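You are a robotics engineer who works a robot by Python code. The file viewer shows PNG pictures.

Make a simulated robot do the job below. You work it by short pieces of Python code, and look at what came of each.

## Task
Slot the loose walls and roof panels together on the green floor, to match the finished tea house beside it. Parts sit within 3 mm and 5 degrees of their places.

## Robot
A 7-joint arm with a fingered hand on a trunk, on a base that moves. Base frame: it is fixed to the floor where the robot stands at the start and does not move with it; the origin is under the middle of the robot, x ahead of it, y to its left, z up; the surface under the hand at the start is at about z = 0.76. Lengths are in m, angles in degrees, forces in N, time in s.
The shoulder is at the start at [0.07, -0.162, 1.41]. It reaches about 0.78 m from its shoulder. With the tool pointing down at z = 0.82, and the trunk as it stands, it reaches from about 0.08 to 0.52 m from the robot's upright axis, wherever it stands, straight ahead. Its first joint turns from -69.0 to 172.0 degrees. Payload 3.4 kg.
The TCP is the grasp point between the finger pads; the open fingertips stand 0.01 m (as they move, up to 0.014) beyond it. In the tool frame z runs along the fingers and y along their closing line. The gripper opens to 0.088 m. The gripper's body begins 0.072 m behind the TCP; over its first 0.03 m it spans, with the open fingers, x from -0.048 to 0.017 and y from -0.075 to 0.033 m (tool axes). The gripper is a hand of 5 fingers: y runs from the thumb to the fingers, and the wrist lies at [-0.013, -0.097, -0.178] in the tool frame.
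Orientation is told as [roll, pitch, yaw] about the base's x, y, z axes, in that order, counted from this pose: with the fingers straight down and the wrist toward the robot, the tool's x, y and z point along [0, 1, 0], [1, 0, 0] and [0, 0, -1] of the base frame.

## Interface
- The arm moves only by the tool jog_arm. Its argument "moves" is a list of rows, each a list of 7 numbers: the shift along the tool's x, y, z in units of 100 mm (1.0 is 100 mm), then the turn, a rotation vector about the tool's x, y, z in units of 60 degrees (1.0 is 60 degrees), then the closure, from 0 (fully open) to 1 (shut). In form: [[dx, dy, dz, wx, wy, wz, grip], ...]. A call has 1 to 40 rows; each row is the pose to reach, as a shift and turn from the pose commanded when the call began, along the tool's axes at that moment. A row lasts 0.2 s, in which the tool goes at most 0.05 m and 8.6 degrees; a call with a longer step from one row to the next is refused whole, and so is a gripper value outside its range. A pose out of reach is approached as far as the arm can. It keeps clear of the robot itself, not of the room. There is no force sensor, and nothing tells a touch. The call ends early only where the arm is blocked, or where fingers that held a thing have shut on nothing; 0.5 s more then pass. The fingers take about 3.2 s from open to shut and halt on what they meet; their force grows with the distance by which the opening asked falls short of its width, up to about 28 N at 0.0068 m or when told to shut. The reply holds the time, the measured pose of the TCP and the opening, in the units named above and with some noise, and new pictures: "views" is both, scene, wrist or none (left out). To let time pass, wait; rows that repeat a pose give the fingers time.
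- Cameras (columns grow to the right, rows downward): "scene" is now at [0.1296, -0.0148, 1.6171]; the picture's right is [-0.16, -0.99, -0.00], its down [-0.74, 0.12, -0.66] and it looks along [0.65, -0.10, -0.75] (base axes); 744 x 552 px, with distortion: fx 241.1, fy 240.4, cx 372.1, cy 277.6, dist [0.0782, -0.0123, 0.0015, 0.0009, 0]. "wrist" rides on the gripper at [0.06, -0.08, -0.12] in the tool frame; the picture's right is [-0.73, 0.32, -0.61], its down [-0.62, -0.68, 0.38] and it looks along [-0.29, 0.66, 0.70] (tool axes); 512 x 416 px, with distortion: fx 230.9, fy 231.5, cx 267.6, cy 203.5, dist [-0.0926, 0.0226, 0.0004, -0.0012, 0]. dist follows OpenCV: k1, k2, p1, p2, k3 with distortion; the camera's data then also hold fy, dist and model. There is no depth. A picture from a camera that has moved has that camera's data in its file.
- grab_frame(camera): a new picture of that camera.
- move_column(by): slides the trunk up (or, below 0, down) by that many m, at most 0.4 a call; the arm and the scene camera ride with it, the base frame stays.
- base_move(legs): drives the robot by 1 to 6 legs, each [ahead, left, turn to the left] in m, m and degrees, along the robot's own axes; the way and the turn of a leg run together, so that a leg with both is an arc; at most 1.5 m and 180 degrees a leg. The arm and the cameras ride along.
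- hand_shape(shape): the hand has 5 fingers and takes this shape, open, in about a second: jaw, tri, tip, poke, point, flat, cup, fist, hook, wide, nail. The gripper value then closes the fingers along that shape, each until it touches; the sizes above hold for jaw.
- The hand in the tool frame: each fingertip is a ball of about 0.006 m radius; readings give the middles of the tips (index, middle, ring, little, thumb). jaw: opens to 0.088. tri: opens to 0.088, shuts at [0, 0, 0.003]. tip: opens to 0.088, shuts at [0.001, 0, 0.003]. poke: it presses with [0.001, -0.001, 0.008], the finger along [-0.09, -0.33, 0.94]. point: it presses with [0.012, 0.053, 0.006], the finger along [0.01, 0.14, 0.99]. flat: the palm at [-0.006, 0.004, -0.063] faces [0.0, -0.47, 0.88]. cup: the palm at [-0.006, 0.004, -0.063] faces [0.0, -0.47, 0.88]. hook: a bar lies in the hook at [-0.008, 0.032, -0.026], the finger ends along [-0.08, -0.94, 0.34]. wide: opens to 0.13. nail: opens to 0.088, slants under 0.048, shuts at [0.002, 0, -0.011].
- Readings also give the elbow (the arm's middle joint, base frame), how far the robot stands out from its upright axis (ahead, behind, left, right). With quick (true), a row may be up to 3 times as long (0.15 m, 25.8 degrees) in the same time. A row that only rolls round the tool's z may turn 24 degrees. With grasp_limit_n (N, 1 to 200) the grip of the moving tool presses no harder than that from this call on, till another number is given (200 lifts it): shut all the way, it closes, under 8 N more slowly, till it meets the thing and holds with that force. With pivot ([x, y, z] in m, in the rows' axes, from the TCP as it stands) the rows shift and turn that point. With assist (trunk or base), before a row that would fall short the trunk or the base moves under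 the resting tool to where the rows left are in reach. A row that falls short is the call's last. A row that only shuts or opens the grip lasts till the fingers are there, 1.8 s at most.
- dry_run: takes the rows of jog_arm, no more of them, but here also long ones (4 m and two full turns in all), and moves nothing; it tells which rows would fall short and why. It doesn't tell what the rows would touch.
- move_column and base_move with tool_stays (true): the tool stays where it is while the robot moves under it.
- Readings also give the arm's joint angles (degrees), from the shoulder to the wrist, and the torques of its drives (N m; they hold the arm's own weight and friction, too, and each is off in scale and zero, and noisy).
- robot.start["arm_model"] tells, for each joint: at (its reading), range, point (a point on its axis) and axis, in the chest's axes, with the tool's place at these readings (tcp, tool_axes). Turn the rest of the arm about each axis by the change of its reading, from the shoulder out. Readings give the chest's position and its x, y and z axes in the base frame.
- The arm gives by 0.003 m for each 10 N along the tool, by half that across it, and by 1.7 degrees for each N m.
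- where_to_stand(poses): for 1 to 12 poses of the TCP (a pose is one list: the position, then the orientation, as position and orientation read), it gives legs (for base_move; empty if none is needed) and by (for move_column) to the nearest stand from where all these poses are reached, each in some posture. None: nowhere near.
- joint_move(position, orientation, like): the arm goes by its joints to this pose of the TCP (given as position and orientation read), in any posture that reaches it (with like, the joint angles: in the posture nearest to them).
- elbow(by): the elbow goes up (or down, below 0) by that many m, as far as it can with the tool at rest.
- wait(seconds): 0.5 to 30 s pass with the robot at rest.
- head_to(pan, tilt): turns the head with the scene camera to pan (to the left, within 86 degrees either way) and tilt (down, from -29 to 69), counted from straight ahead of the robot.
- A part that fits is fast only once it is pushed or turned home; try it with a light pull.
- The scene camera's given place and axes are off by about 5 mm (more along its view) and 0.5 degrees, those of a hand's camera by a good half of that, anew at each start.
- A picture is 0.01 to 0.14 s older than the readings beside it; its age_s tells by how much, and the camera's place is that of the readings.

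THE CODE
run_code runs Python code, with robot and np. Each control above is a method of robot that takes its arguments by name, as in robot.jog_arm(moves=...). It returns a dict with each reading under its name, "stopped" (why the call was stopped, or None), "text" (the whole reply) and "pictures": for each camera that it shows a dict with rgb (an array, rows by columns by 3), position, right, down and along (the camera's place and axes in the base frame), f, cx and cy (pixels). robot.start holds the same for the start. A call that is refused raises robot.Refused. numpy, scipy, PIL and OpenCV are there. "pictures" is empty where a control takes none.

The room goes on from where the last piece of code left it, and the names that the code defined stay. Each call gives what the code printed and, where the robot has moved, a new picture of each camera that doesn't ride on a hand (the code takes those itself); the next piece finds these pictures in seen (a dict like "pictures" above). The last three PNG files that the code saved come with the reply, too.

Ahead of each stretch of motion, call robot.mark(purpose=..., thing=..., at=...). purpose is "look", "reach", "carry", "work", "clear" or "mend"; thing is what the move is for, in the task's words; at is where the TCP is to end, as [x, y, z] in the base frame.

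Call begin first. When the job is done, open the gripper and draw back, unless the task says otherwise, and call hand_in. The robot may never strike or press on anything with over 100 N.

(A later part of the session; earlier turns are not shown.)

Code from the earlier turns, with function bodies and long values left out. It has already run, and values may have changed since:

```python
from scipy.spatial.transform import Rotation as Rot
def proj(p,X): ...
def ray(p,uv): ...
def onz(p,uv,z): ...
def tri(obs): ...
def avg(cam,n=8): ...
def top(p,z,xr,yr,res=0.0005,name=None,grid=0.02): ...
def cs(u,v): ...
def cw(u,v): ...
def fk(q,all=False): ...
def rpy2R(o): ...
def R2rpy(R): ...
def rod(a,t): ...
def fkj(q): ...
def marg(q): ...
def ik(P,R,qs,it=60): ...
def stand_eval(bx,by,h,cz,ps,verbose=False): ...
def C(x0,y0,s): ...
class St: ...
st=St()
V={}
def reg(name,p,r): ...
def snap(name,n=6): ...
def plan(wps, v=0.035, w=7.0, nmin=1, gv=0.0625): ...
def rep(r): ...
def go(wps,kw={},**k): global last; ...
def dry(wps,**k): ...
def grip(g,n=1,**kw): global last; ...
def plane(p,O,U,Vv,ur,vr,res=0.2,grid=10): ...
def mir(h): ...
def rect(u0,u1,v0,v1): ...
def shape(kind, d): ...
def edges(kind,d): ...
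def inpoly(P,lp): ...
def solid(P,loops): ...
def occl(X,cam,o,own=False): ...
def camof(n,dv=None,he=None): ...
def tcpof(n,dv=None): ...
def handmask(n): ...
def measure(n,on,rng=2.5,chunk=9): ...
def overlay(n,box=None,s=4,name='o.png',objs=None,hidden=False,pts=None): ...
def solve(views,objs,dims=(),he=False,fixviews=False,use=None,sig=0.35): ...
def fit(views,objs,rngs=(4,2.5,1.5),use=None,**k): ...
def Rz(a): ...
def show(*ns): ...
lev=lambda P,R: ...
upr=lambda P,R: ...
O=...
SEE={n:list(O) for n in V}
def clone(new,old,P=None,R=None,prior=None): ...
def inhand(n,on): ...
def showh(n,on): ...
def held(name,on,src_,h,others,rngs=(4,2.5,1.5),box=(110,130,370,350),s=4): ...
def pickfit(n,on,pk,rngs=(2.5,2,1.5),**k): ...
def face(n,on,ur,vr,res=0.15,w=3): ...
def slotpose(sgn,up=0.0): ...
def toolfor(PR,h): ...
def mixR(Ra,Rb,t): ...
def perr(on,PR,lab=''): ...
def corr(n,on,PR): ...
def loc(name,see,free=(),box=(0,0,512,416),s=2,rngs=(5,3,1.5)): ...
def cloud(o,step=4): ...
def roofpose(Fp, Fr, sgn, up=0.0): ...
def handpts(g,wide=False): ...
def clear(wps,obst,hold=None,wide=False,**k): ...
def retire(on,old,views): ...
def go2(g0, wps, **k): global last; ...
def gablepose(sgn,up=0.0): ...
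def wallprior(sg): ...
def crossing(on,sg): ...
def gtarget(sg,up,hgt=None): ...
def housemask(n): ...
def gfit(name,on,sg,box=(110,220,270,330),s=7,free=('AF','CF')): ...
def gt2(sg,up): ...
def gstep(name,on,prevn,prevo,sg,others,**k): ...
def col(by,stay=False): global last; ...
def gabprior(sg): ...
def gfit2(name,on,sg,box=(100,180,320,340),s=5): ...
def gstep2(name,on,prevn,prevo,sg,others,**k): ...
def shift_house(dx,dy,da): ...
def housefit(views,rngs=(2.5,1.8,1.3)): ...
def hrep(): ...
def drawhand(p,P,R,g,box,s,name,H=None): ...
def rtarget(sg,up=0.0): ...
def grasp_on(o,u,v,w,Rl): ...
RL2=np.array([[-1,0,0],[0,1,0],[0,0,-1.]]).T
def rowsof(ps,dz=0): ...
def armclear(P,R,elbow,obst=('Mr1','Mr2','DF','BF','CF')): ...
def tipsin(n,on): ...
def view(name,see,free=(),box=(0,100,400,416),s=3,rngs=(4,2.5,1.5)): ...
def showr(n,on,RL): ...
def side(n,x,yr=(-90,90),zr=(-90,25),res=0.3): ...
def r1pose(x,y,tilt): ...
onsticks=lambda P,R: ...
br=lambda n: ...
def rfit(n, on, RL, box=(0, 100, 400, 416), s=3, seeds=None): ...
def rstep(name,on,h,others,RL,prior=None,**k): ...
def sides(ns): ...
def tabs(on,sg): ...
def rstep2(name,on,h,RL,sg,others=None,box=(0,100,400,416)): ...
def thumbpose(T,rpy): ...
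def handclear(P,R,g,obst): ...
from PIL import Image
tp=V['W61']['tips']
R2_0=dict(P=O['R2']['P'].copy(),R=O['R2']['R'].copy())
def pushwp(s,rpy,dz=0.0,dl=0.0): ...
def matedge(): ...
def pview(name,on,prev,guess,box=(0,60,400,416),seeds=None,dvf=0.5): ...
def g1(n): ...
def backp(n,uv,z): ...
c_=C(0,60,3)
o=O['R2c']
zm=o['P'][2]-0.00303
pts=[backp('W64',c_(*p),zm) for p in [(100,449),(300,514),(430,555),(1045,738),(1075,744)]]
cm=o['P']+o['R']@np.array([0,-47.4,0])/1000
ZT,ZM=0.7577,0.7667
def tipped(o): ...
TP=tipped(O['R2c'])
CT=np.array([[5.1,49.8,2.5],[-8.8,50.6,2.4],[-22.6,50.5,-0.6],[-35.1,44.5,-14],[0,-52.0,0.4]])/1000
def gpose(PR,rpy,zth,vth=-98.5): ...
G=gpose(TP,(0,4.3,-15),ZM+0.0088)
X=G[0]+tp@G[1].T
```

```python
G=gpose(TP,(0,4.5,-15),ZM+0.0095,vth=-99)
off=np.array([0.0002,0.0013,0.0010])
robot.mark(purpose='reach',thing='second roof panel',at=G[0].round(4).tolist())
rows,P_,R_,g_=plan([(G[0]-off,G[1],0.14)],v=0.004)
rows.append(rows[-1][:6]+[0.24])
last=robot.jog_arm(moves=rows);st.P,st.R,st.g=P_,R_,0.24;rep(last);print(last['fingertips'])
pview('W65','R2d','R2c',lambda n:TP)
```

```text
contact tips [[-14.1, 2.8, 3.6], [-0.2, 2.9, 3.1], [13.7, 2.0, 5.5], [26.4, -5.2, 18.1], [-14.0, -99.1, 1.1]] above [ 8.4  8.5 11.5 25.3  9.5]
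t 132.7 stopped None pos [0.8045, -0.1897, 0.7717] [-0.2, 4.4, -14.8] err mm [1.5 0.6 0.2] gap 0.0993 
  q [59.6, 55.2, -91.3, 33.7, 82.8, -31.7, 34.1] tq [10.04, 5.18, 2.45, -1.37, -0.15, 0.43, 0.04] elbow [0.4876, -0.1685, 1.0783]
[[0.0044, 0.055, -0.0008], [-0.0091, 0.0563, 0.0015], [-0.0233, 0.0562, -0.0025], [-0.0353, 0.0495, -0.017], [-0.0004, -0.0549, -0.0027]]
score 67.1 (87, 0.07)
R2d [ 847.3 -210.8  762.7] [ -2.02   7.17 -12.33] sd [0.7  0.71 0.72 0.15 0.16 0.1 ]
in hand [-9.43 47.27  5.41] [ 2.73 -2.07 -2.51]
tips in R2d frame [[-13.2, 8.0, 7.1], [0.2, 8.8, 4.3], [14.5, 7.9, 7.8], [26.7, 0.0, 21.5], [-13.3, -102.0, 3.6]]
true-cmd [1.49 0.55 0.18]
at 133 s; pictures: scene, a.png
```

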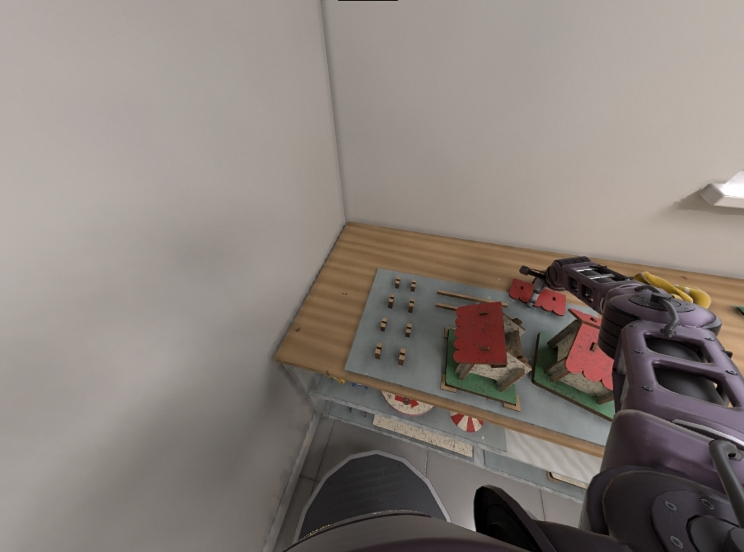

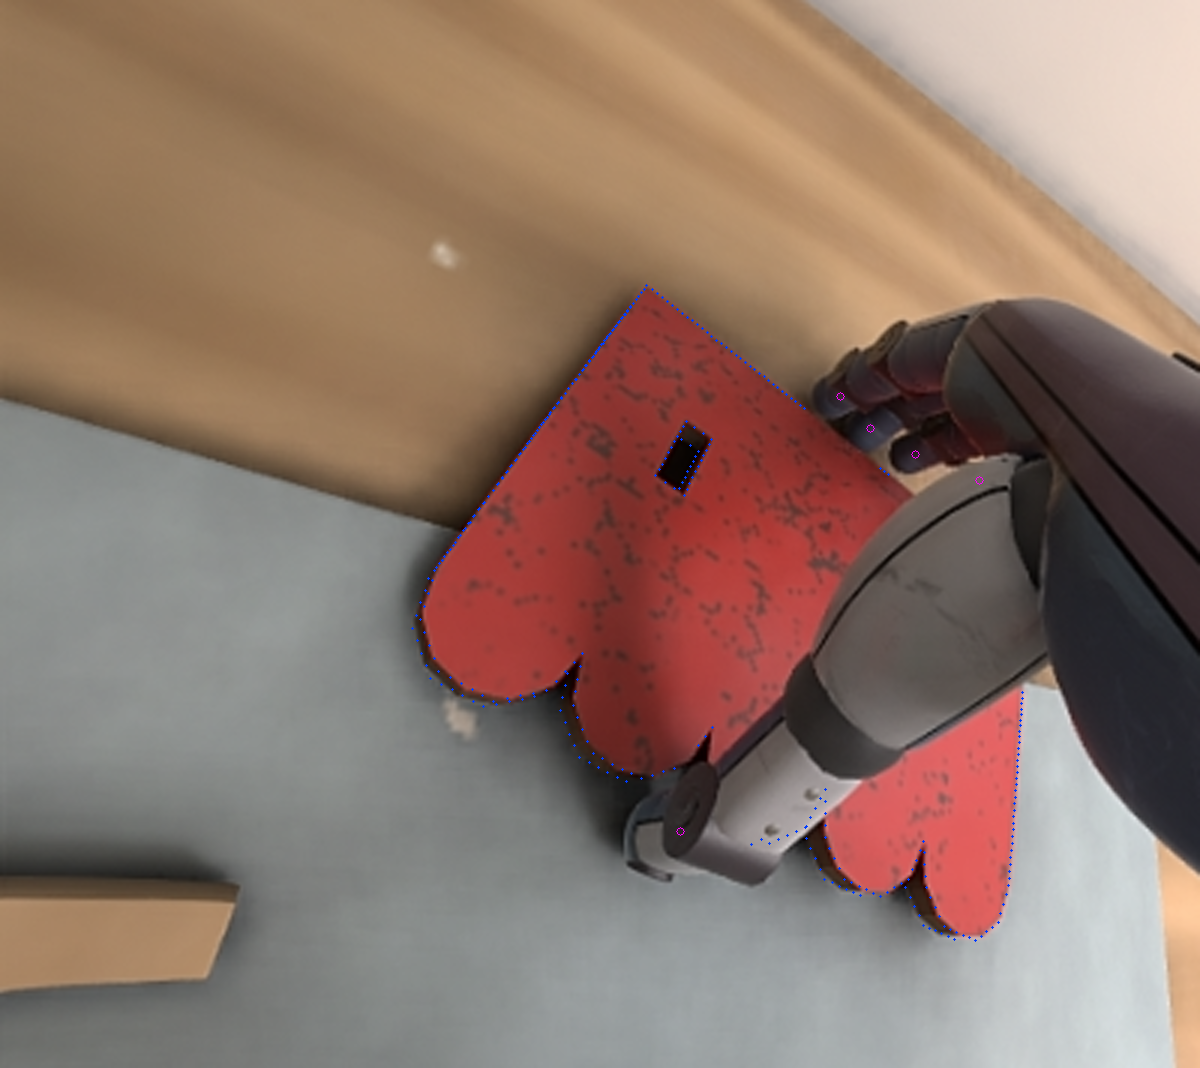

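```python
o=O['R2d'];P,R=tcpof('W65')
zt=(o['P']+o['R']@np.array([-70.3,0,-3.03])/1000)[2]
cm=o['P']+o['R']@np.array([0,-47.4-3.7,-3.03])/1000
print('table',zt,'mat',cm[2],'pred',TP[0],o['P'])
X=P+CT@R.T;print(((X-o['P'])@o['R']*1000).round(1).tolist(),((X[:,2]-[zt]*4-0 if 0 else X[:,2]-np.r_[[zt]*4,cm[2]])*1000).round(1))
X=P+V['W65']['tips']@R.T;print('now above',((X[:,2]-np.r_[[zt]*4,cm[2]])*1000).round(1))
# tip height against half-opening, from all wide readings
import itertools
A=np.array([V[n]['tips'] for n in V if n[0]=='W' and int(n[1:].rstrip('abc'))>=42 and 'tips' in V[n]])*1000
for i,nm in enumerate(['index','middle','ring','little','thumb']):
    print(nm,sorted(set((float(round(abs(y),1)),float(round(z,1))) for y,z in A[:,i,1:])))
im=V['W65']['rgb'] if 'rgb' in V['W65'] else V['W65']['img']
Image.fromarray(np.clip((im[150:250,240:340]/255)**0.6*255,0,255).astype(np.uint8)).resize((1000,1000),Image.BICUBIC).save('b.png')
Image.fromarray(np.clip((im[280:380,180:280]/255)**0.6*255,0,255).astype(np.uint8)).resize((1000,1000),Image.BICUBIC).save('c.png')
```

```text
table 0.757252627796742 mat 0.7660943566379861 pred [ 0.8462 -0.2101  0.7634] [ 0.8473 -0.2108  0.7627]
[[-14.3, 3.0, 3.6], [-0.4, 3.2, 3.2], [13.5, 2.4, 5.7], [26.2, -4.8, 18.3], [-13.7, -98.9, 0.7]] [ 8.1  8.2 11.3 25.1  9.2]
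now above [11.   8.7 12.7 27.7 12.5]
index [(31.3, 6.4), (35.7, 6.1), (46.0, 3.1), (46.8, 3.5), (49.3, 3.0), (50.8, 2.5), (50.9, 1.2), (51.3, 1.1), (52.6, 1.5), (55.0, -0.8), (57.3, -0.9), (57.6, -2.8), (60.2, -2.9), (61.0, -4.7)]
middle [(44.0, 2.0), (46.3, 3.8), (47.1, 2.6), (47.5, 2.8), (49.8, 2.2), (50.9, 1.6), (51.9, 1.0), (53.4, 1.9), (56.3, 1.5), (59.7, -3.3), (60.9, -2.6), (61.5, -3.4), (62.9, -3.8)]
ring [(43.8, 1.0), (44.4, 1.4), (44.8, 1.1), (46.4, 0.2), (47.4, 0.2), (48.2, 0.1), (48.4, 0.3), (49.4, 0.1), (56.2, -2.5), (59.8, -6.2), (60.6, -5.7), (61.5, -6.8), (62.2, -7.1)]
little [(41.4, -12.1), (42.1, -12.1), (44.5, -14.0), (45.1, -13.2), (45.3, -14.5), (45.5, -15.6), (46.1, -14.7), (49.5, -17.0), (54.4, -21.5), (55.0, -20.5), (56.2, -21.9), (58.0, -24.4), (58.3, -23.8)]
thumb [(36.3, 4.4), (38.0, 2.8), (46.9, 1.9), (52.7, 0.8), (52.8, 0.5), (53.2, -0.4), (54.3, 0.5), (54.9, -2.7), (55.9, -1.0), (56.9, -0.8), (59.7, -4.3), (60.0, -4.0), (61.1, -5.4), (61.6, -5.6), (62.0, -5.6), (63.4, -6.2)]
at 133 s; pictures: b.png, c.png
```

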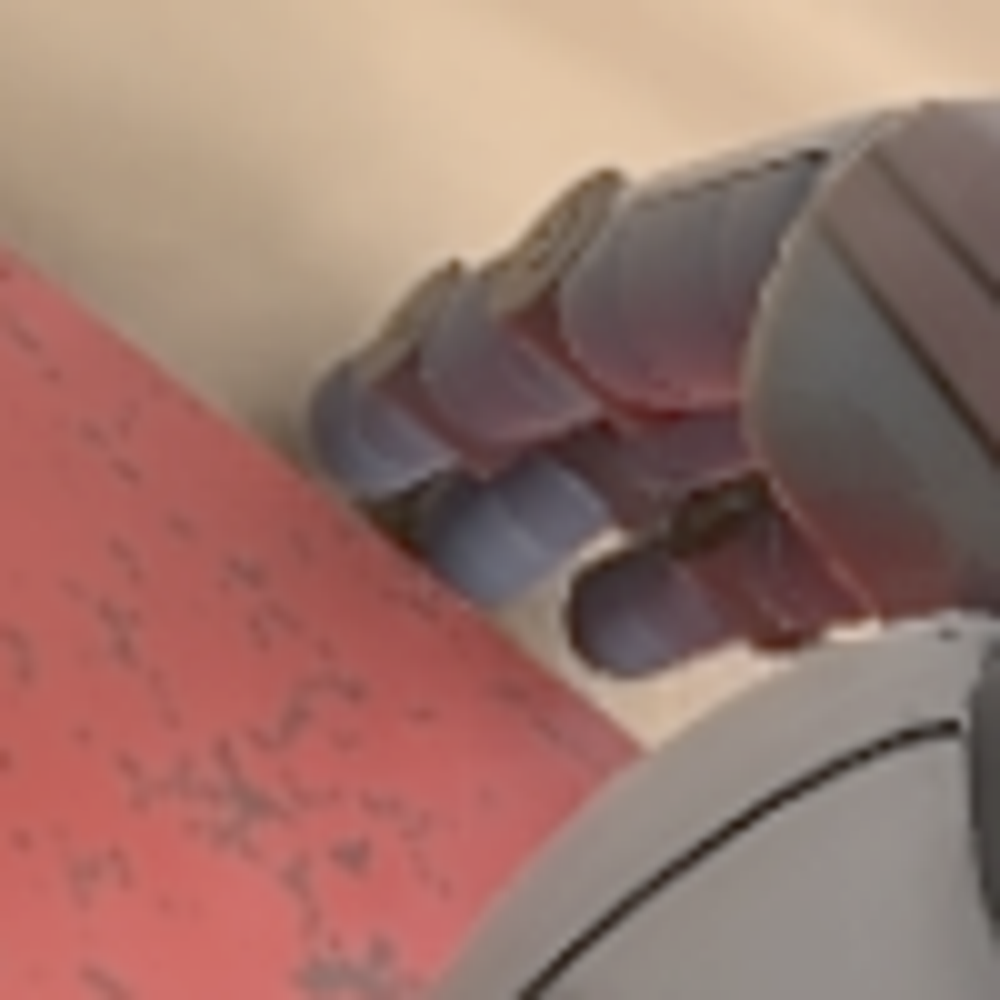

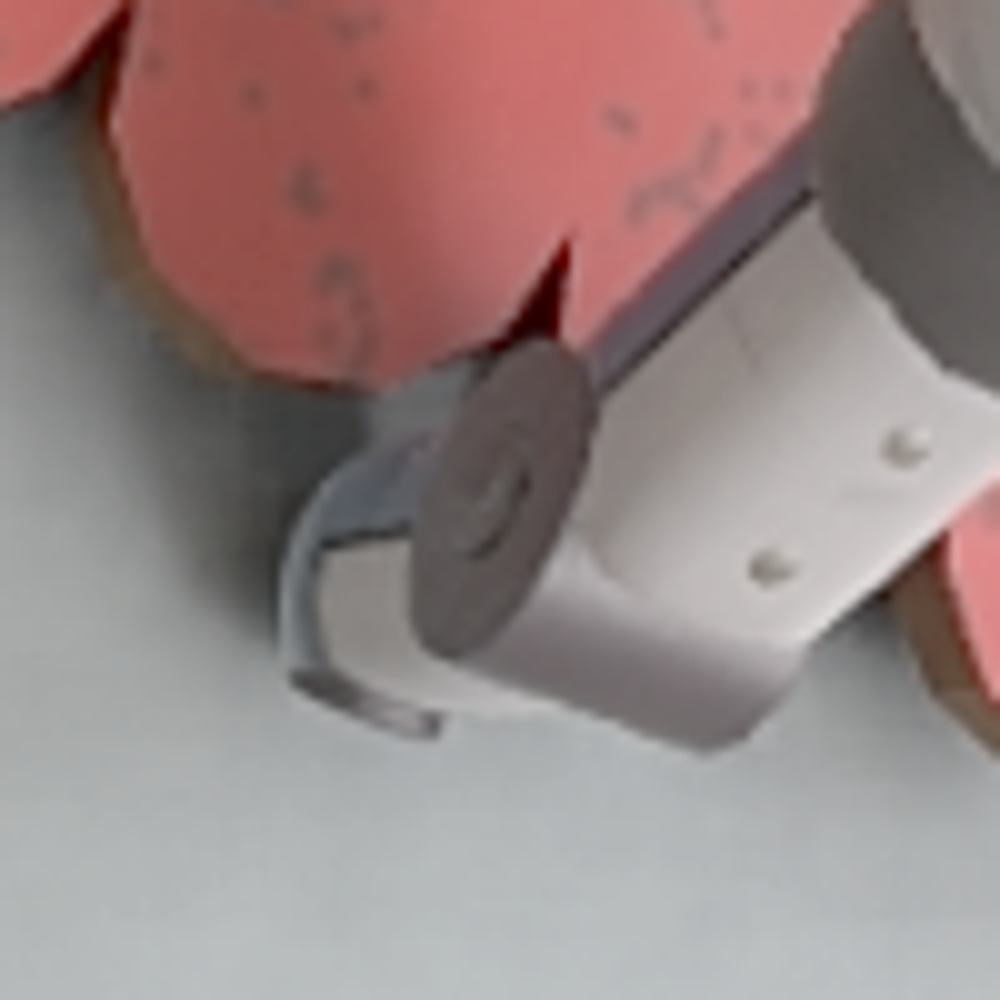

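```python
Pn=st.P+[0,0,-0.0019];Rn=rpy2R((1,4.85,-15))
robot.mark(purpose='reach',thing='second roof panel',at=Pn.round(4).tolist())
r0=np.r_[st.R.T@(Pn-st.P)*10,np.degrees(Rot.from_matrix(st.R.T@Rn).as_rotvec())/60].tolist()
rows=[r0+[0.26]]+[r0+[0.40]]*4
last=robot.jog_arm(moves=rows,grasp_limit_n=3);st.P,st.R,st.g=Pn,Rn,0.40;rep(last);print(last['fingertips'])
if last['stopped']: print(last['text'])
pview('W66','R2e','R2d',lambda n:(O['R2d']['P'],O['R2d']['R']))
o=O['R2e'];P,R=tcpof('W66');X=P+V['W66']['tips']@R.T;zt=(o['P']+o['R']@np.array([-70.3,0,-3.03])/1000)[2];print('above',((X[:,2]-np.r_[[zt]*4,zt+0.00884])*1000).round(1),zt)
```

```text
t 134.2 stopped None pos [0.8061, -0.1894, 0.772] [0.8, 4.2, -15.2] err mm [3.1 0.9 2.4] gap 0.0886 
  q [59.0, 55.0, -90.2, 32.5, 84.4, -31.2, 32.7] tq [7.45, 4.84, 1.15, -0.36, -0.02, -0.43, 0.03] elbow [0.4849, -0.1665, 1.0774]
[[0.0055, 0.0512, 0.0027], [-0.0093, 0.0522, 0.0026], [-0.0229, 0.0518, -0.0017], [-0.0364, 0.0441, -0.0139], [-0.0004, -0.0525, 0.0012]]
score 57.5 (75, 0.1)
R2e [ 847.  -211.1  764.9] [ -1.49   4.46 -13.43] sd [0.7  0.71 0.72 0.16 0.16 0.11]
in hand [-10.24  45.59   3.65] [ 0.25 -2.42 -1.77]
tips in R2e frame [[-15.5, 6.1, 1.6], [-0.7, 6.6, 1.1], [13.1, 5.8, 4.8], [26.8, -2.4, 16.4], [-12.8, -97.8, 2.5]]
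true-cmd [3.09 0.85 2.38]
above [ 5.6  5.4  9.5 22.1  5.8] 0.7600367618122915
at 134 s; pictures: scene, a.png
```

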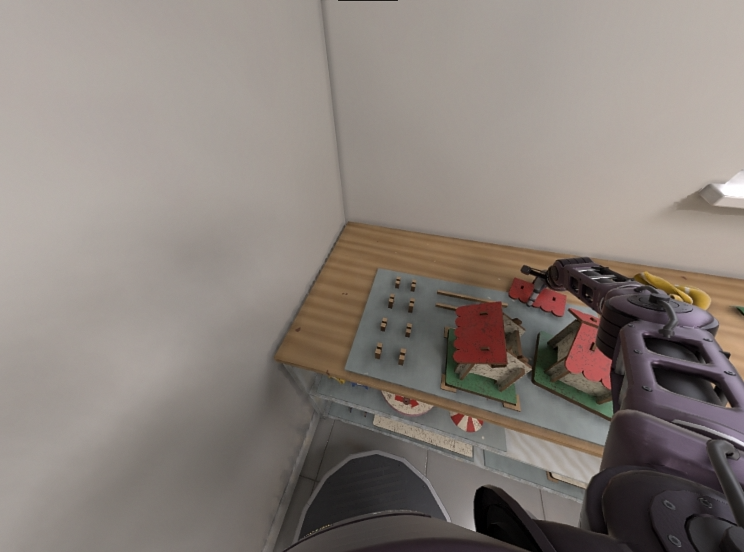

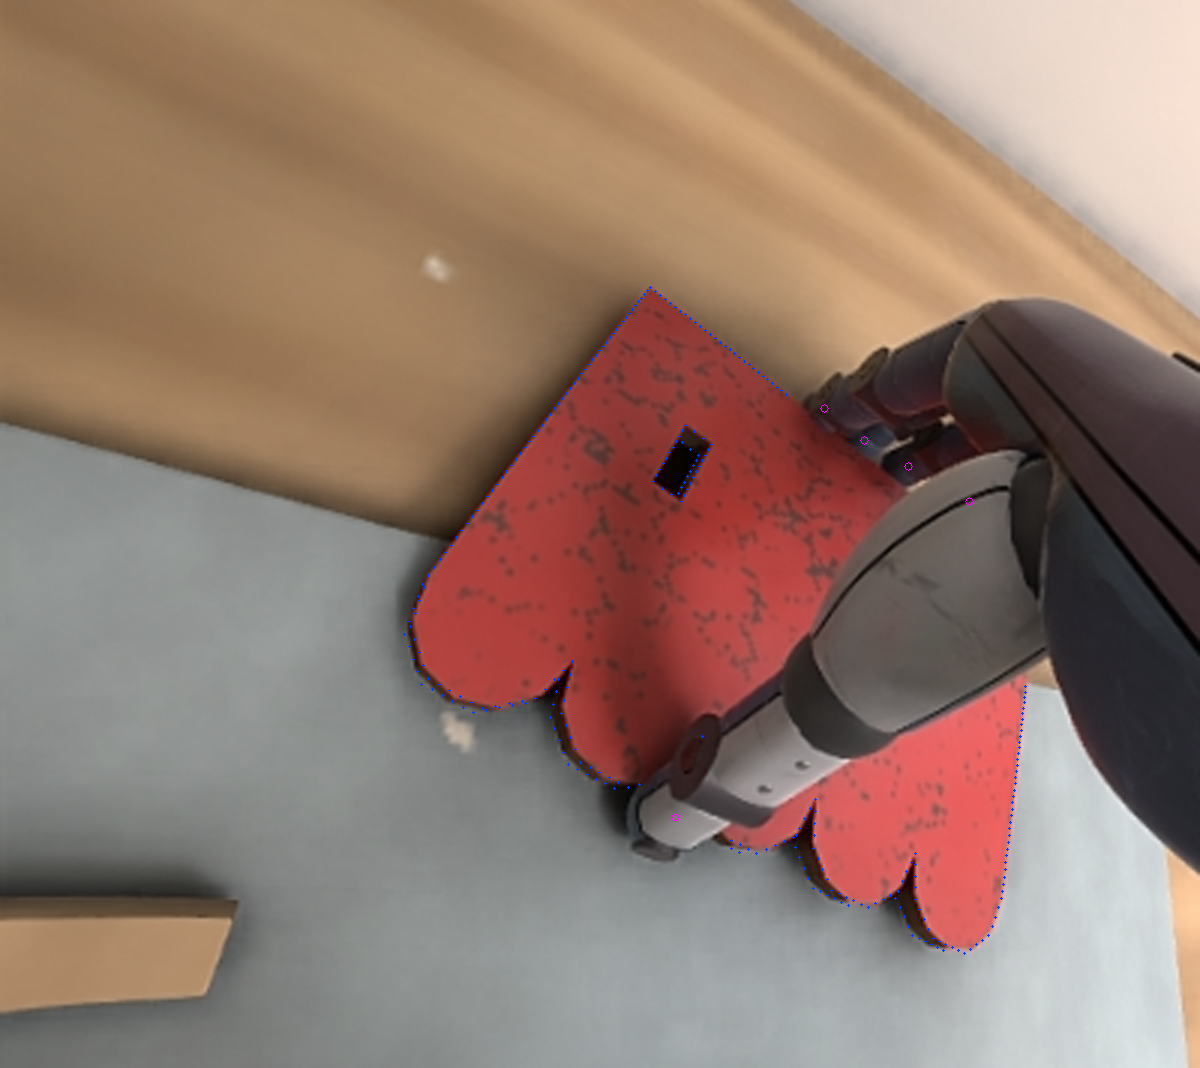

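```python
robot.mark(purpose='carry',thing='second roof panel',at=[0.513,-0.094,0.913])
go([(st.P+[0.0005,0,0.0028],st.R,0.40)],v=0.0007)
print(last['fingertips'])
pview('W67','R2f','R2e',lambda n:(O['R2e']['P'],O['R2e']['R']))
P,R=tcpof('W67');X=P+V['W67']['tips']@R.T;print('above',((X[:,2]-np.r_[[0.75725]*4,0.7661])*1000).round(1))
```

```text
t 135.3 stopped None pos [0.805, -0.1894, 0.7734] [1.0, 4.5, -15.1] err mm [1.5 0.9 1. ] gap 0.0884 
  q [59.1, 55.1, -90.0, 32.6, 84.7, -31.6, 32.1] tq [9.04, 6.08, 1.83, -1.13, -0.07, -0.1, -0.03] elbow [0.4863, -0.1688, 1.0748]
[[0.0055, 0.0512, 0.0027], [-0.0087, 0.0506, 0.0026], [-0.0229, 0.051, -0.0008], [-0.0364, 0.0441, -0.0139], [-0.0004, -0.0525, 0.0012]]
score 58.6 (74, 0.1)
R2f [ 845.7 -210.5  764.7] [ -1.6    5.52 -13.11] sd [0.7  0.71 0.72 0.16 0.17 0.11]
in hand [-9.85 45.37  4.98] [ 1.01 -2.78 -1.99]
tips in R2f frame [[-15.0, 6.3, 3.1], [-0.9, 5.2, 2.5], [13.5, 5.1, 5.2], [27.4, -2.5, 17.5], [-12.7, -97.5, 2.6]]
true-cmd [1.49 0.85 0.98]
above [ 9.5  9.4 12.5 25.9 10.2]
at 135 s; pictures: scene, a.png
```

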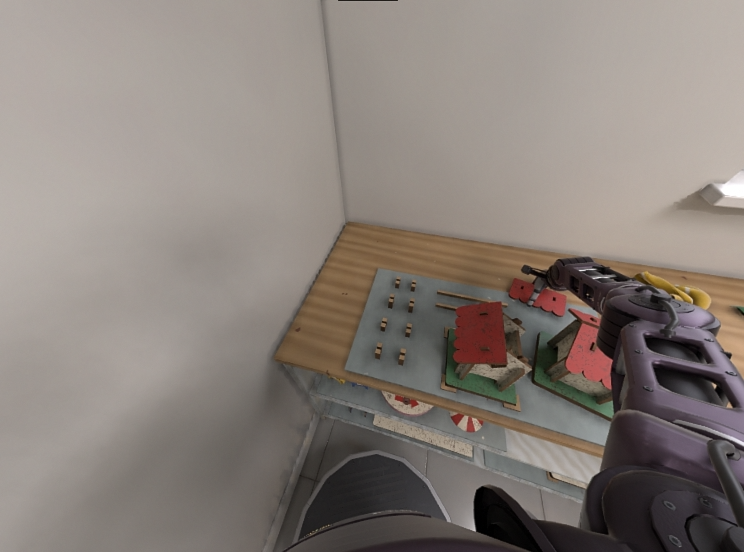

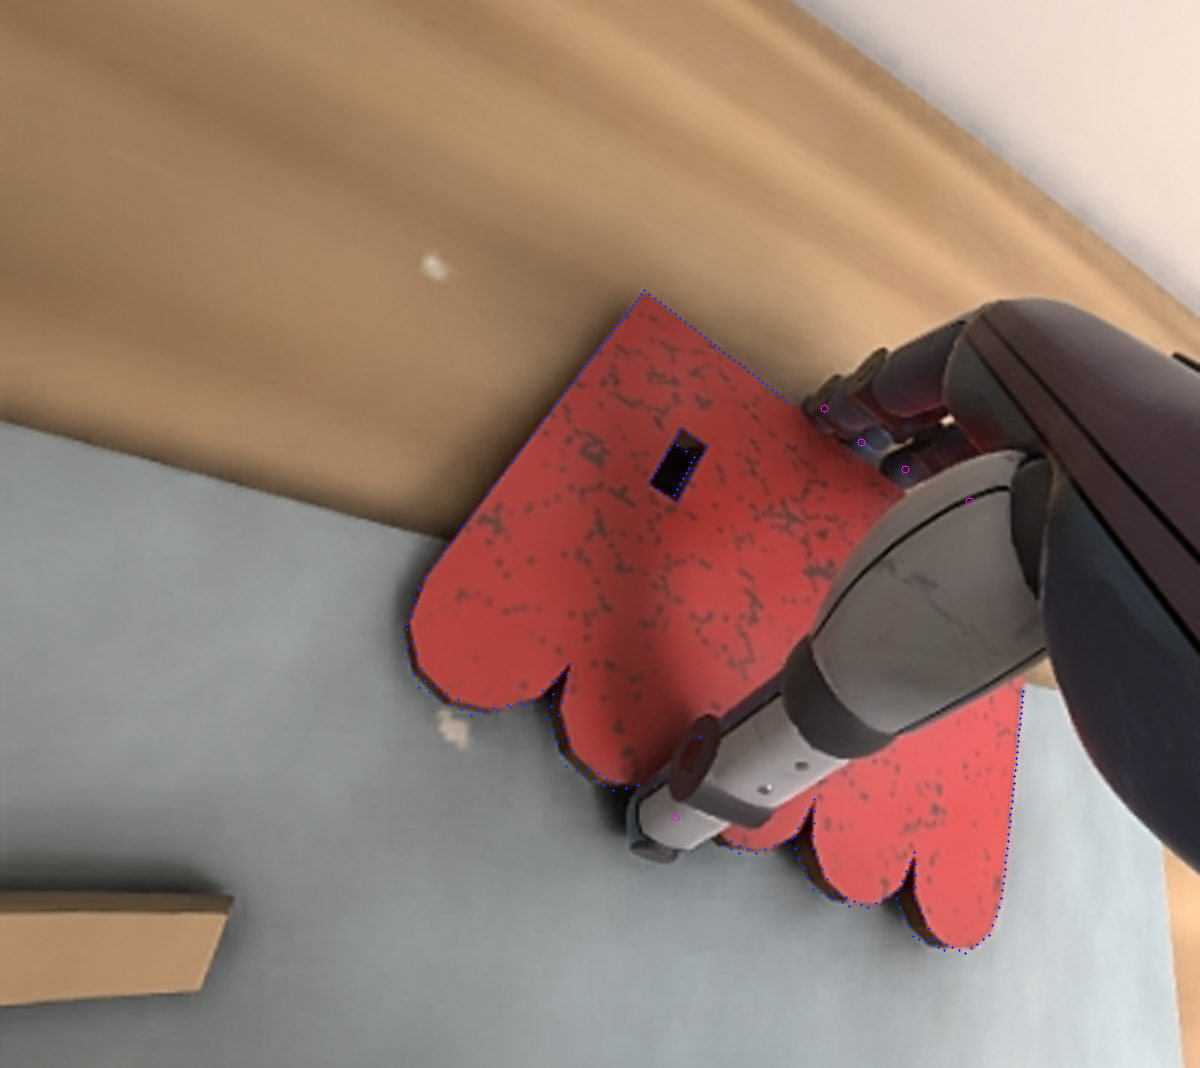

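```python
go([(st.P+[0,0,0.005],st.R,0.40)],v=0.0013)
print(last['fingertips'])
def gh(pn,pv):
    h=inhand(pv,pn)
    def f(n):
        P,R=tcpof(n);return P+R@h[0],R@h[1]
    return f
pview('W68','R2g','R2f',gh('R2f','W67'),seeds=[(0,0,0),(0,-3,0),(0,-5,0),(3,-3,0),(-3,-3,0)])
```

```text
t 136.6 stopped None pos [0.8047, -0.1897, 0.7788] [1.0, 4.6, -15.1] err mm [1.2 0.6 1.4] gap 0.0869 
  q [59.9, 56.2, -90.5, 34.8, 83.3, -32.2, 33.9] tq [9.4, 5.56, 2.42, -1.45, -0.1, 0.43, 0.05] elbow [0.4837, -0.1751, 1.0826]
[[0.0052, 0.0477, 0.0029], [-0.0087, 0.0506, 0.0026], [-0.0232, 0.0517, -0.001], [-0.0364, 0.0441, -0.0139], [0.0002, -0.0505, 0.0016]]
score 58.8 (76, 0.09)
R2g [ 845.9 -211.6  763.3] [ -1.85   9.12 -13.8 ] sd [0.7  0.71 0.72 0.16 0.16 0.11]
in hand [-10.61  46.61  11.58] [ 4.51 -3.   -1.33]
tips in R2g frame [[-15.3, 0.7, 9.6], [-1.3, 3.3, 9.4], [13.3, 3.8, 12.2], [27.0, -5.1, 23.8], [-12.7, -97.3, 2.9]]
true-cmd [1.19 0.55 1.38]
at 137 s; pictures: scene, a.png
```

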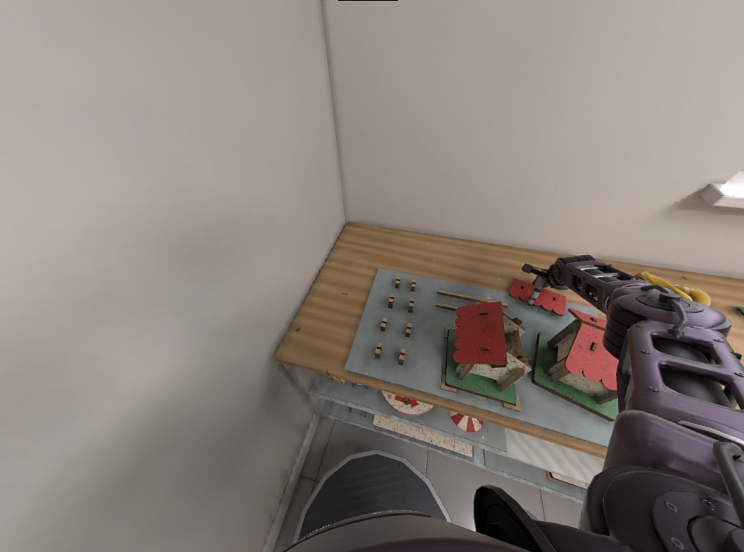

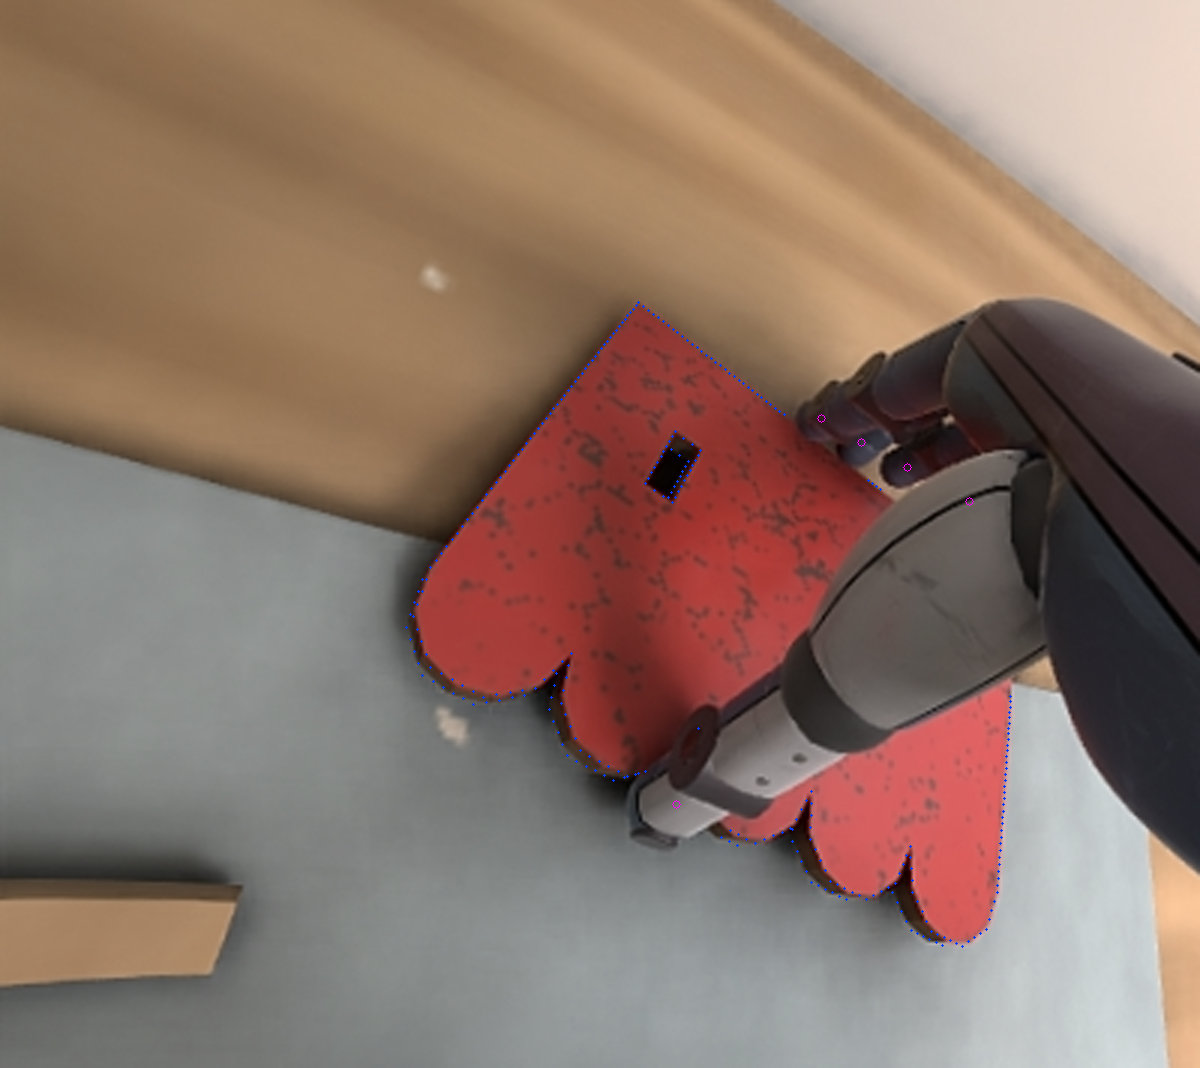

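```python
o=O['R2g']
# pose it will settle to
flat=dict(P=np.r_[o['P'][:2]+[0.0003,0],R2_0['P'][2]],R=Rz(-13.6-5.22)@R2_0['R']);TP2=tipped(flat);TP2=(TP2[0]-[0,0,0.0006],TP2[1])
R=rpy2R((1,4.3,-15.3));t24=V['W65']['tips']
T=TP2[0]+TP2[1]@np.array([-13.0,-98.6,3.5])/1000;P=T-R@t24[4];P[2]=0.7730
print(P,(((P+t24@R.T)-TP2[0])@TP2[1]*1000).round(1).tolist())
Pc=P-[0.0008,0.0008,0.0012];Rc=rpy2R((1,4.5,-15.3))
robot.mark(purpose='mend',thing='second roof panel',at=P.round(4).tolist())
rows,P_,R_,g_=plan([(Pc,Rc,0.40)],v=0.0025)
rows=[[0]*6+[0.24]]+[r[:6]+[0.24] for r in rows]
last=robot.jog_arm(moves=rows);st.P,st.R,st.g=P_,R_,0.24;rep(last);print(last['fingertips'])
if last['stopped']: print(last['text'])
pview('W69','R2h','R2g',lambda n:TP2)
def above(n):
    P,R=tcpof(n);X=P+V[n]['tips']@R.T;X2=P+V['W67']['tips']@R.T;z=np.r_[[0.75725]*4,0.7661];print('above',((X[:,2]-z)*1000).round(1),'when shut',((X2[:,2]-z)*1000).round(1))
above('W69');o=O['R2h'];print('table',(o['P']+o['R']@np.array([-70.3,0,-3.03])/1000)[2])
```

```text
tilt 7.28
[ 0.8073 -0.1896  0.773 ] [[-14.6, 11.1, 8.8], [-1.3, 12.2, 5.7], [13.1, 11.5, 8.8], [25.8, 3.8, 22.2], [-12.9, -98.8, 5.5]]
t 139.2 stopped None pos [0.8069, -0.1887, 0.774] [0.9, 4.7, -15.1] err mm [0.4 1.7 2.2] gap 0.0962 
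  q [59.0, 54.0, -89.1, 30.4, 85.8, -32.0, 30.0] tq [10.59, 5.97, 2.04, -1.04, -0.2, 0.37, 0.09] elbow [0.4884, -0.1662, 1.0758]
[[0.0048, 0.0518, 0.0006], [-0.0085, 0.0544, 0.0004], [-0.0231, 0.0564, -0.0028], [-0.036, 0.0531, -0.0205], [0.0, -0.055, -0.0017]]
Traceback (most recent call last):
  File "code108", line 13, in <module>
    pview('W69','R2h','R2g',lambda n:TP2)
    ~~~~~^^^^^^^^^^^^^^^^^^^^^^^^^^^^^^^^
  File "code99", line 6, in pview
    snap(name);V[name]['sg']=[0.7]*3+[0.09]*3;V[name]['mask']=housemask(name);SEE[name]=[on];V[name]['dv']=V['W62']['dv']*dvf
                                                              ~~~~~~~~~^^^^^^
  File "code40", line 5, in housemask
    uv=proj(c,X);uv=np.vstack([uv+o for o in[(8,8),(-8,8),(8,-8),(-8,-8)]]);return [cv2.convexHull(uv.astype(np.int32))[:,0].tolist()]
  File "code2", line 8, in proj
    c=(X.reshape(-1,3)-p['position'])@Rc(p).T
                                      ~~^^^
TypeError: 'numpy.ndarray' object is not callable
at 139 s; pictures: scene
```

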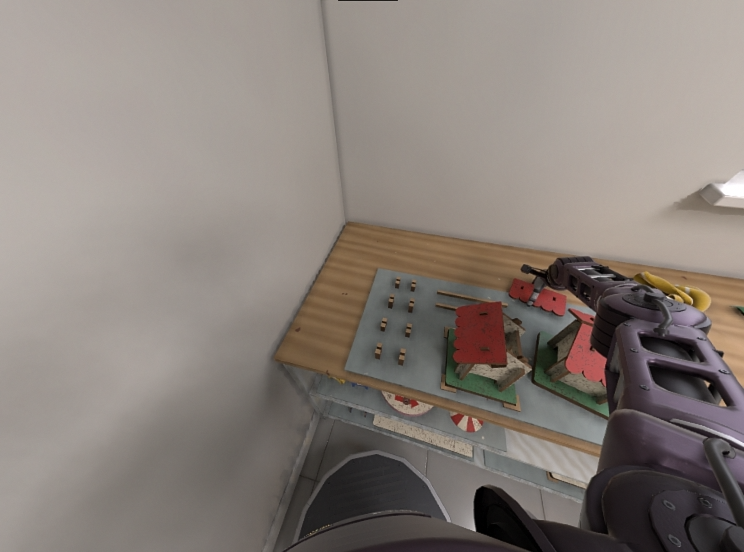

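```python
def Rc(p):
    M=np.array([p['right'],p['down'],p['along']],float);u,_,vt=np.linalg.svd(M);return u@vt
c=camof('W65');M=np.array([c['right'],c['down'],c['along']]);print(np.abs(M-Rc(c)).max())
pview('W69','R2h','R2g',lambda n:TP2)
def above(n):
    P,R=tcpof(n);X=P+V[n]['tips']@R.T;X2=P+V['W67']['tips']@R.T;z=np.r_[[0.75725]*4,0.7661];print('above',((X[:,2]-z)*1000).round(1),'when shut',((X2[:,2]-z)*1000).round(1))
above('W69');o=O['R2h'];print('table',(o['P']+o['R']@np.array([-70.3,0,-3.03])/1000)[2])
```

```text
2.220446049250313e-16
score 59.4 (77, 0.1)
R2h [ 846.  -211.2  764.5] [ -2.21   7.04 -13.41] sd [0.7  0.71 0.72 0.15 0.16 0.1 ]
in hand [-11.58  44.27   5.68] [ 2.32 -3.28 -1.71]
tips in R2h frame [[-15.8, 7.8, 6.3], [-2.5, 10.0, 5.8], [12.3, 11.4, 8.3], [26.1, 7.0, 25.1], [-14.2, -99.1, 4.1]]
true-cmd [0.37 1.74 2.2 ]
above [12.  11.8 14.6 32.3 14.1] when shut [10.   9.9 13.  26.4 11. ]
table 0.7588384518505243
at 139 s; pictures: a.png
```

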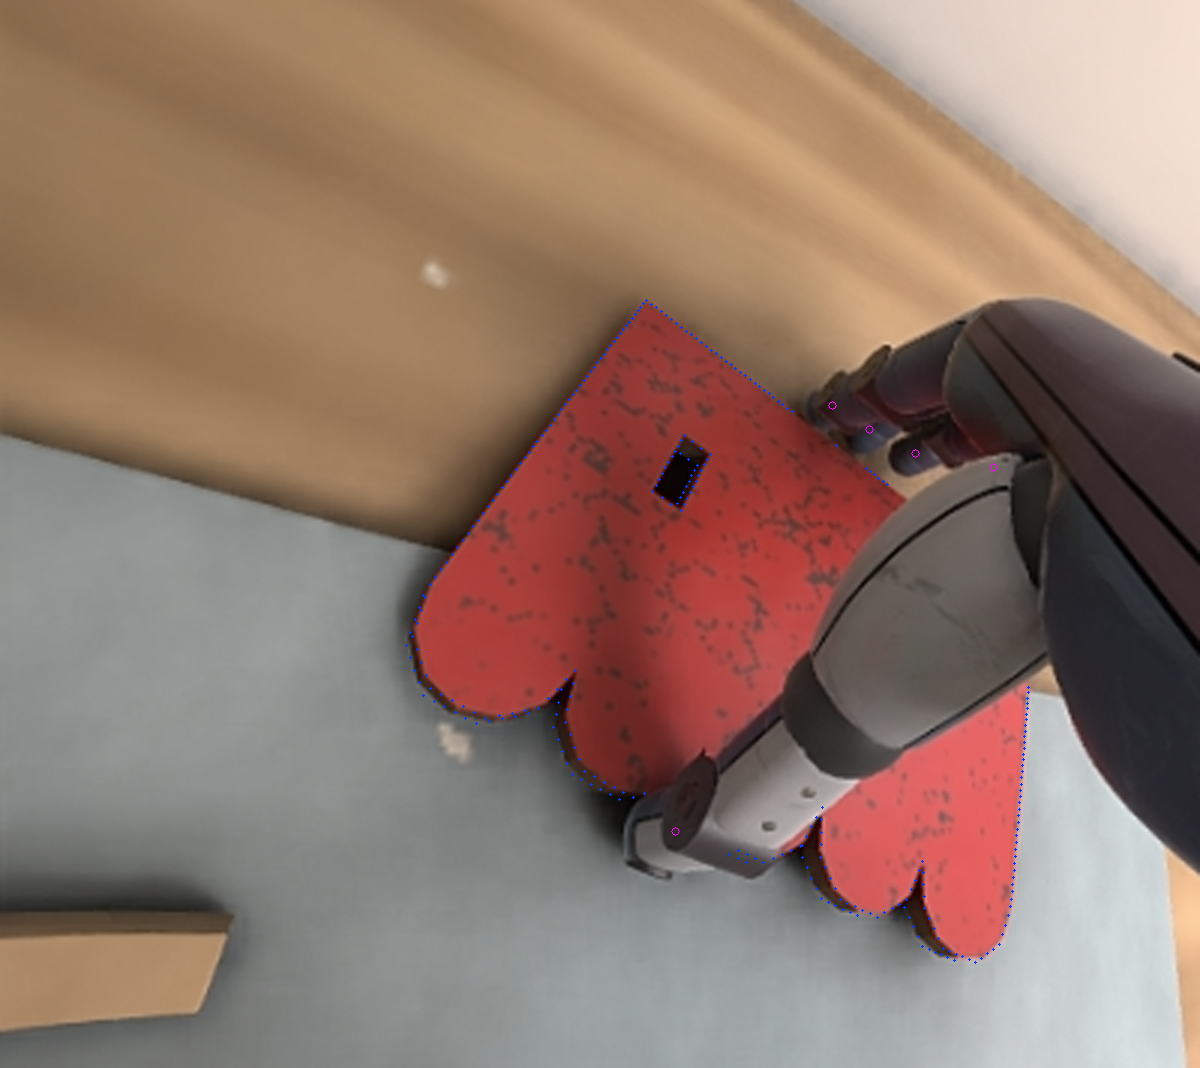

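```python
def rel(n,on):
    # heights over table and mat, from the panel resting on the mat's edge
    o=O[on];e=R2_0['P']+R2_0['R']@np.array([0,9.5,0])/1000;vv=R2_0['R'][:,1];b=o['P']-o['R'][:,2]*0.00303;s=((e-b)@vv)/(o['R'][:,1]@vv);zm=(b+s*o['R'][:,1])[2];z=np.r_[[zm-0.00884]*4,zm]
    P,R=tcpof(n);print('bias',round((zm-0.76675)*1000,2),'edge at v',round(s*1000,1),'above',(((P+V[n]['tips']@R.T)[:,2]-z)*1000).round(1),'when shut',(((P+V['W67']['tips']@R.T)[:,2]-z)*1000).round(1),'corner',round(((o['P']+o['R']@np.array([-70.3,0,-3.03])/1000)[2]-z[0])*1000,1))
for n,on in [('W64','R2c'),('W65','R2d'),('W66','R2e'),('W67','R2f'),('W69','R2h')]: rel(n,on)
def step(dP,rpy,gs,**kw):
    global last
    Pn=st.P+np.array(dP)/1000;Rn=rpy2R(rpy) if rpy is not None else st.R;r0=np.r_[st.R.T@(Pn-st.P)*10,np.degrees(Rot.from_matrix(st.R.T@Rn).as_rotvec())/60].tolist()
    last=robot.jog_arm(moves=[r0+[g] for g in gs],**kw);st.P,st.R,st.g=Pn,Rn,gs[-1];rep(last);print(last['fingertips'])
    if last['stopped']: print(last['text'])
step([0.5,0,0.3],(1,4.1,-15.3),[0.24,0.285,0.285])
pview('W70','R2i','R2h',lambda n:(O['R2h']['P'],O['R2h']['R']));rel('W70','R2i')
```

```text
bias 0.13 edge at v -51.1 above [ 9.6  9.1 12.8 30.1  8.9] when shut [ 2.7  3.3  7.1 21.   1. ] corner 8.9
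bias -0.52 edge at v -52.2 above [10.9  8.5 12.6 27.6 12.4] when shut [ 7.7  7.9 11.3 24.9  8.3] corner -0.1
bias -0.84 edge at v -52.2 above [ 8.6  8.4 12.5 25.1  8.7] when shut [ 8.6  8.5 11.7 25.1  8.7] corner 3.0
bias -0.18 edge at v -50.8 above [ 9.1  9.  12.1 25.4  9.7] when shut [ 9.1  9.  12.1 25.4  9.7] corner 2.0
bias 1.05 edge at v -51.2 above [10.3 10.1 12.8 30.6 12.4] when shut [ 8.2  8.2 11.3 24.7  9.3] corner -0.1
t 140.2 stopped None pos [0.8073, -0.1888, 0.7738] [0.8, 4.0, -15.2] err mm [0.3 1.6 1.7] gap 0.0906 
  q [59.0, 54.4, -89.7, 31.5, 84.5, -31.3, 31.8] tq [10.03, 5.73, 2.38, -1.52, -0.11, 0.44, 0.02] elbow [0.4871, -0.1644, 1.0785]
[[0.0051, 0.0543, 0.0002], [-0.0093, 0.0519, 0.0015], [-0.0232, 0.0528, -0.0011], [-0.0358, 0.0499, -0.0183], [-0.0005, -0.0533, -0.0003]]
score 58.8 (76, 0.09)
R2i [ 848.1 -211.9  765.6] [ -1.76   5.42 -14.14] sd [0.7  0.71 0.72 0.15 0.16 0.11]
in hand [-11.66  45.86   4.81] [ 1.41 -2.65 -1.07]
tips in R2i frame [[-16.4, 8.6, 5.6], [-2.1, 6.0, 3.6], [11.9, 6.6, 5.5], [25.3, 3.0, 22.1], [-12.8, -99.0, 3.2]]
true-cmd [0.27 1.64 1.7 ]
bias 0.92 edge at v -53.4 above [11.   9.7 12.1 29.2 10.1] when shut [ 8.8  8.7 11.9 25.2  8.6] corner 1.6
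at 140 s; pictures: scene, a.png
```

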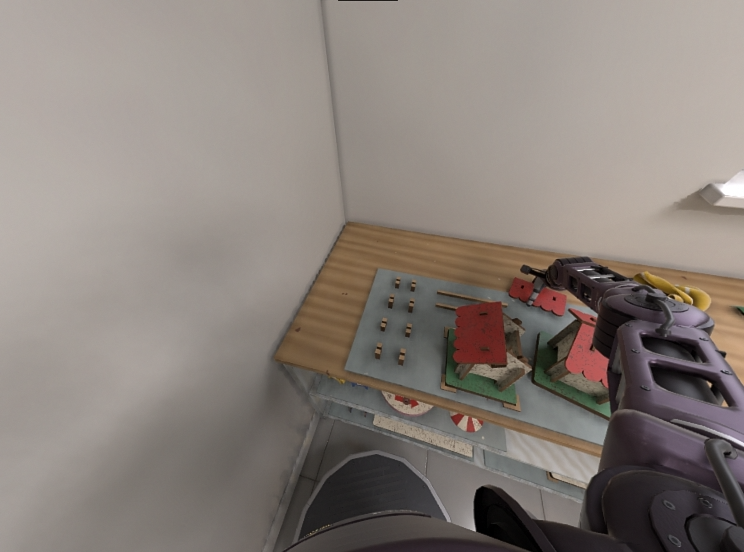

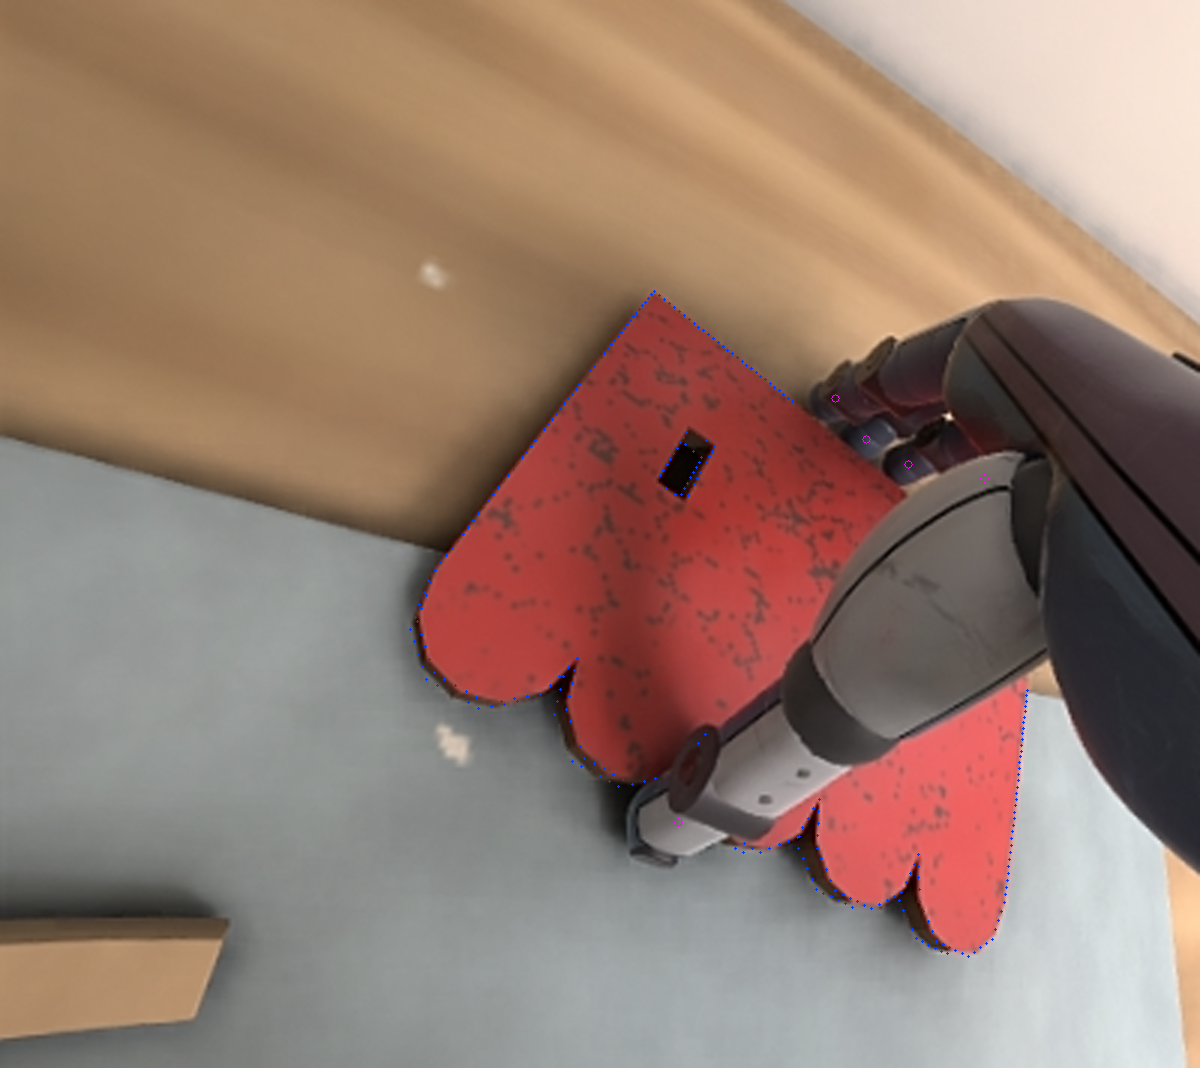

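```python
step([0,0,0],None,[0.40]*6,grasp_limit_n=3)
pview('W71','R2j','R2i',lambda n:(O['R2i']['P'],O['R2i']['R']));rel('W71','R2j')
im=V['W71']['rgb'] if 'rgb' in V['W71'] else V['W71']['img']
Image.fromarray(np.clip((im[150:250,240:340]/255)**0.6*255,0,255).astype(np.uint8)).resize((1000,1000),Image.BICUBIC).save('b.png')
print(last['text'])
```

```text
t 141.9 stopped None pos [0.8074, -0.1888, 0.7741] [0.8, 4.0, -15.3] err mm [0.4 1.6 2. ] gap 0.0906 
  q [59.0, 54.4, -89.7, 31.4, 84.6, -31.3, 31.8] tq [9.63, 5.54, 2.12, -1.41, -0.16, 0.31, 0.0] elbow [0.4875, -0.1671, 1.0744]
[[0.0053, 0.0511, 0.0009], [-0.0094, 0.0512, 0.0024], [-0.0225, 0.0496, -0.0006], [-0.036, 0.0455, -0.014], [-0.0002, -0.0503, 0.0013]]
score 60.0 (79, 0.09)
R2j [ 848.1 -212.6  766. ] [ -1.72   5.03 -14.97] sd [0.7  0.71 0.72 0.15 0.16 0.11]
in hand [-12.32  46.04   4.74] [ 1.03 -2.54 -0.34]
tips in R2j frame [[-17.4, 5.1, 4.7], [-2.8, 5.1, 2.6], [10.4, 3.4, 4.9], [24.5, -1.0, 17.7], [-12.6, -96.3, 2.3]]
true-cmd [0.37 1.64 2.  ]
bias 0.93 edge at v -53.7 above [10.9  9.2 12.1 25.6  8.6] when shut [ 9.1  9.  12.2 25.5  8.9] corner 2.0
time: 141.9
position: [0.8074, -0.1888, 0.7741]
orientation: [0.8, 4.0, -15.3]
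finger_gap: 0.0906
shape: wide
fingertips: [[0.0053, 0.0511, 0.0009], [-0.0094, 0.0512, 0.0024], [-0.0225, 0.0496, -0.0006], [-0.036, 0.0455, -0.014], [-0.0002, -0.0503, 0.0013]]
joint angles: [59.0, 54.4, -89.7, 31.4, 84.6, -31.3, 31.8]
joint torques: [9.63, 5.54, 2.12, -1.41, -0.16, 0.31, 0.0]
elbow: [0.4875, -0.1671, 1.0744]
joints allow a turn about the tool's z of: [30.0, 0.0]
trunk travel left (down, up): [-0.667, 0.273]
robot x, y, heading: [0.078, 0.0545, 29.6]
stands out: [0.561, 0.261, 0.261, 0.641]
chest position: [0.0822, 0.0576, 1.1812]
chest axes: [[0.8705, 0.4922, -0.0006], [-0.4922, 0.8705, 0.0024], [0.0017, -0.0018, 1.0]]
head pan, tilt: [-9.2, 49.0]
at 142 s; pictures: scene, a.png, b.png
```

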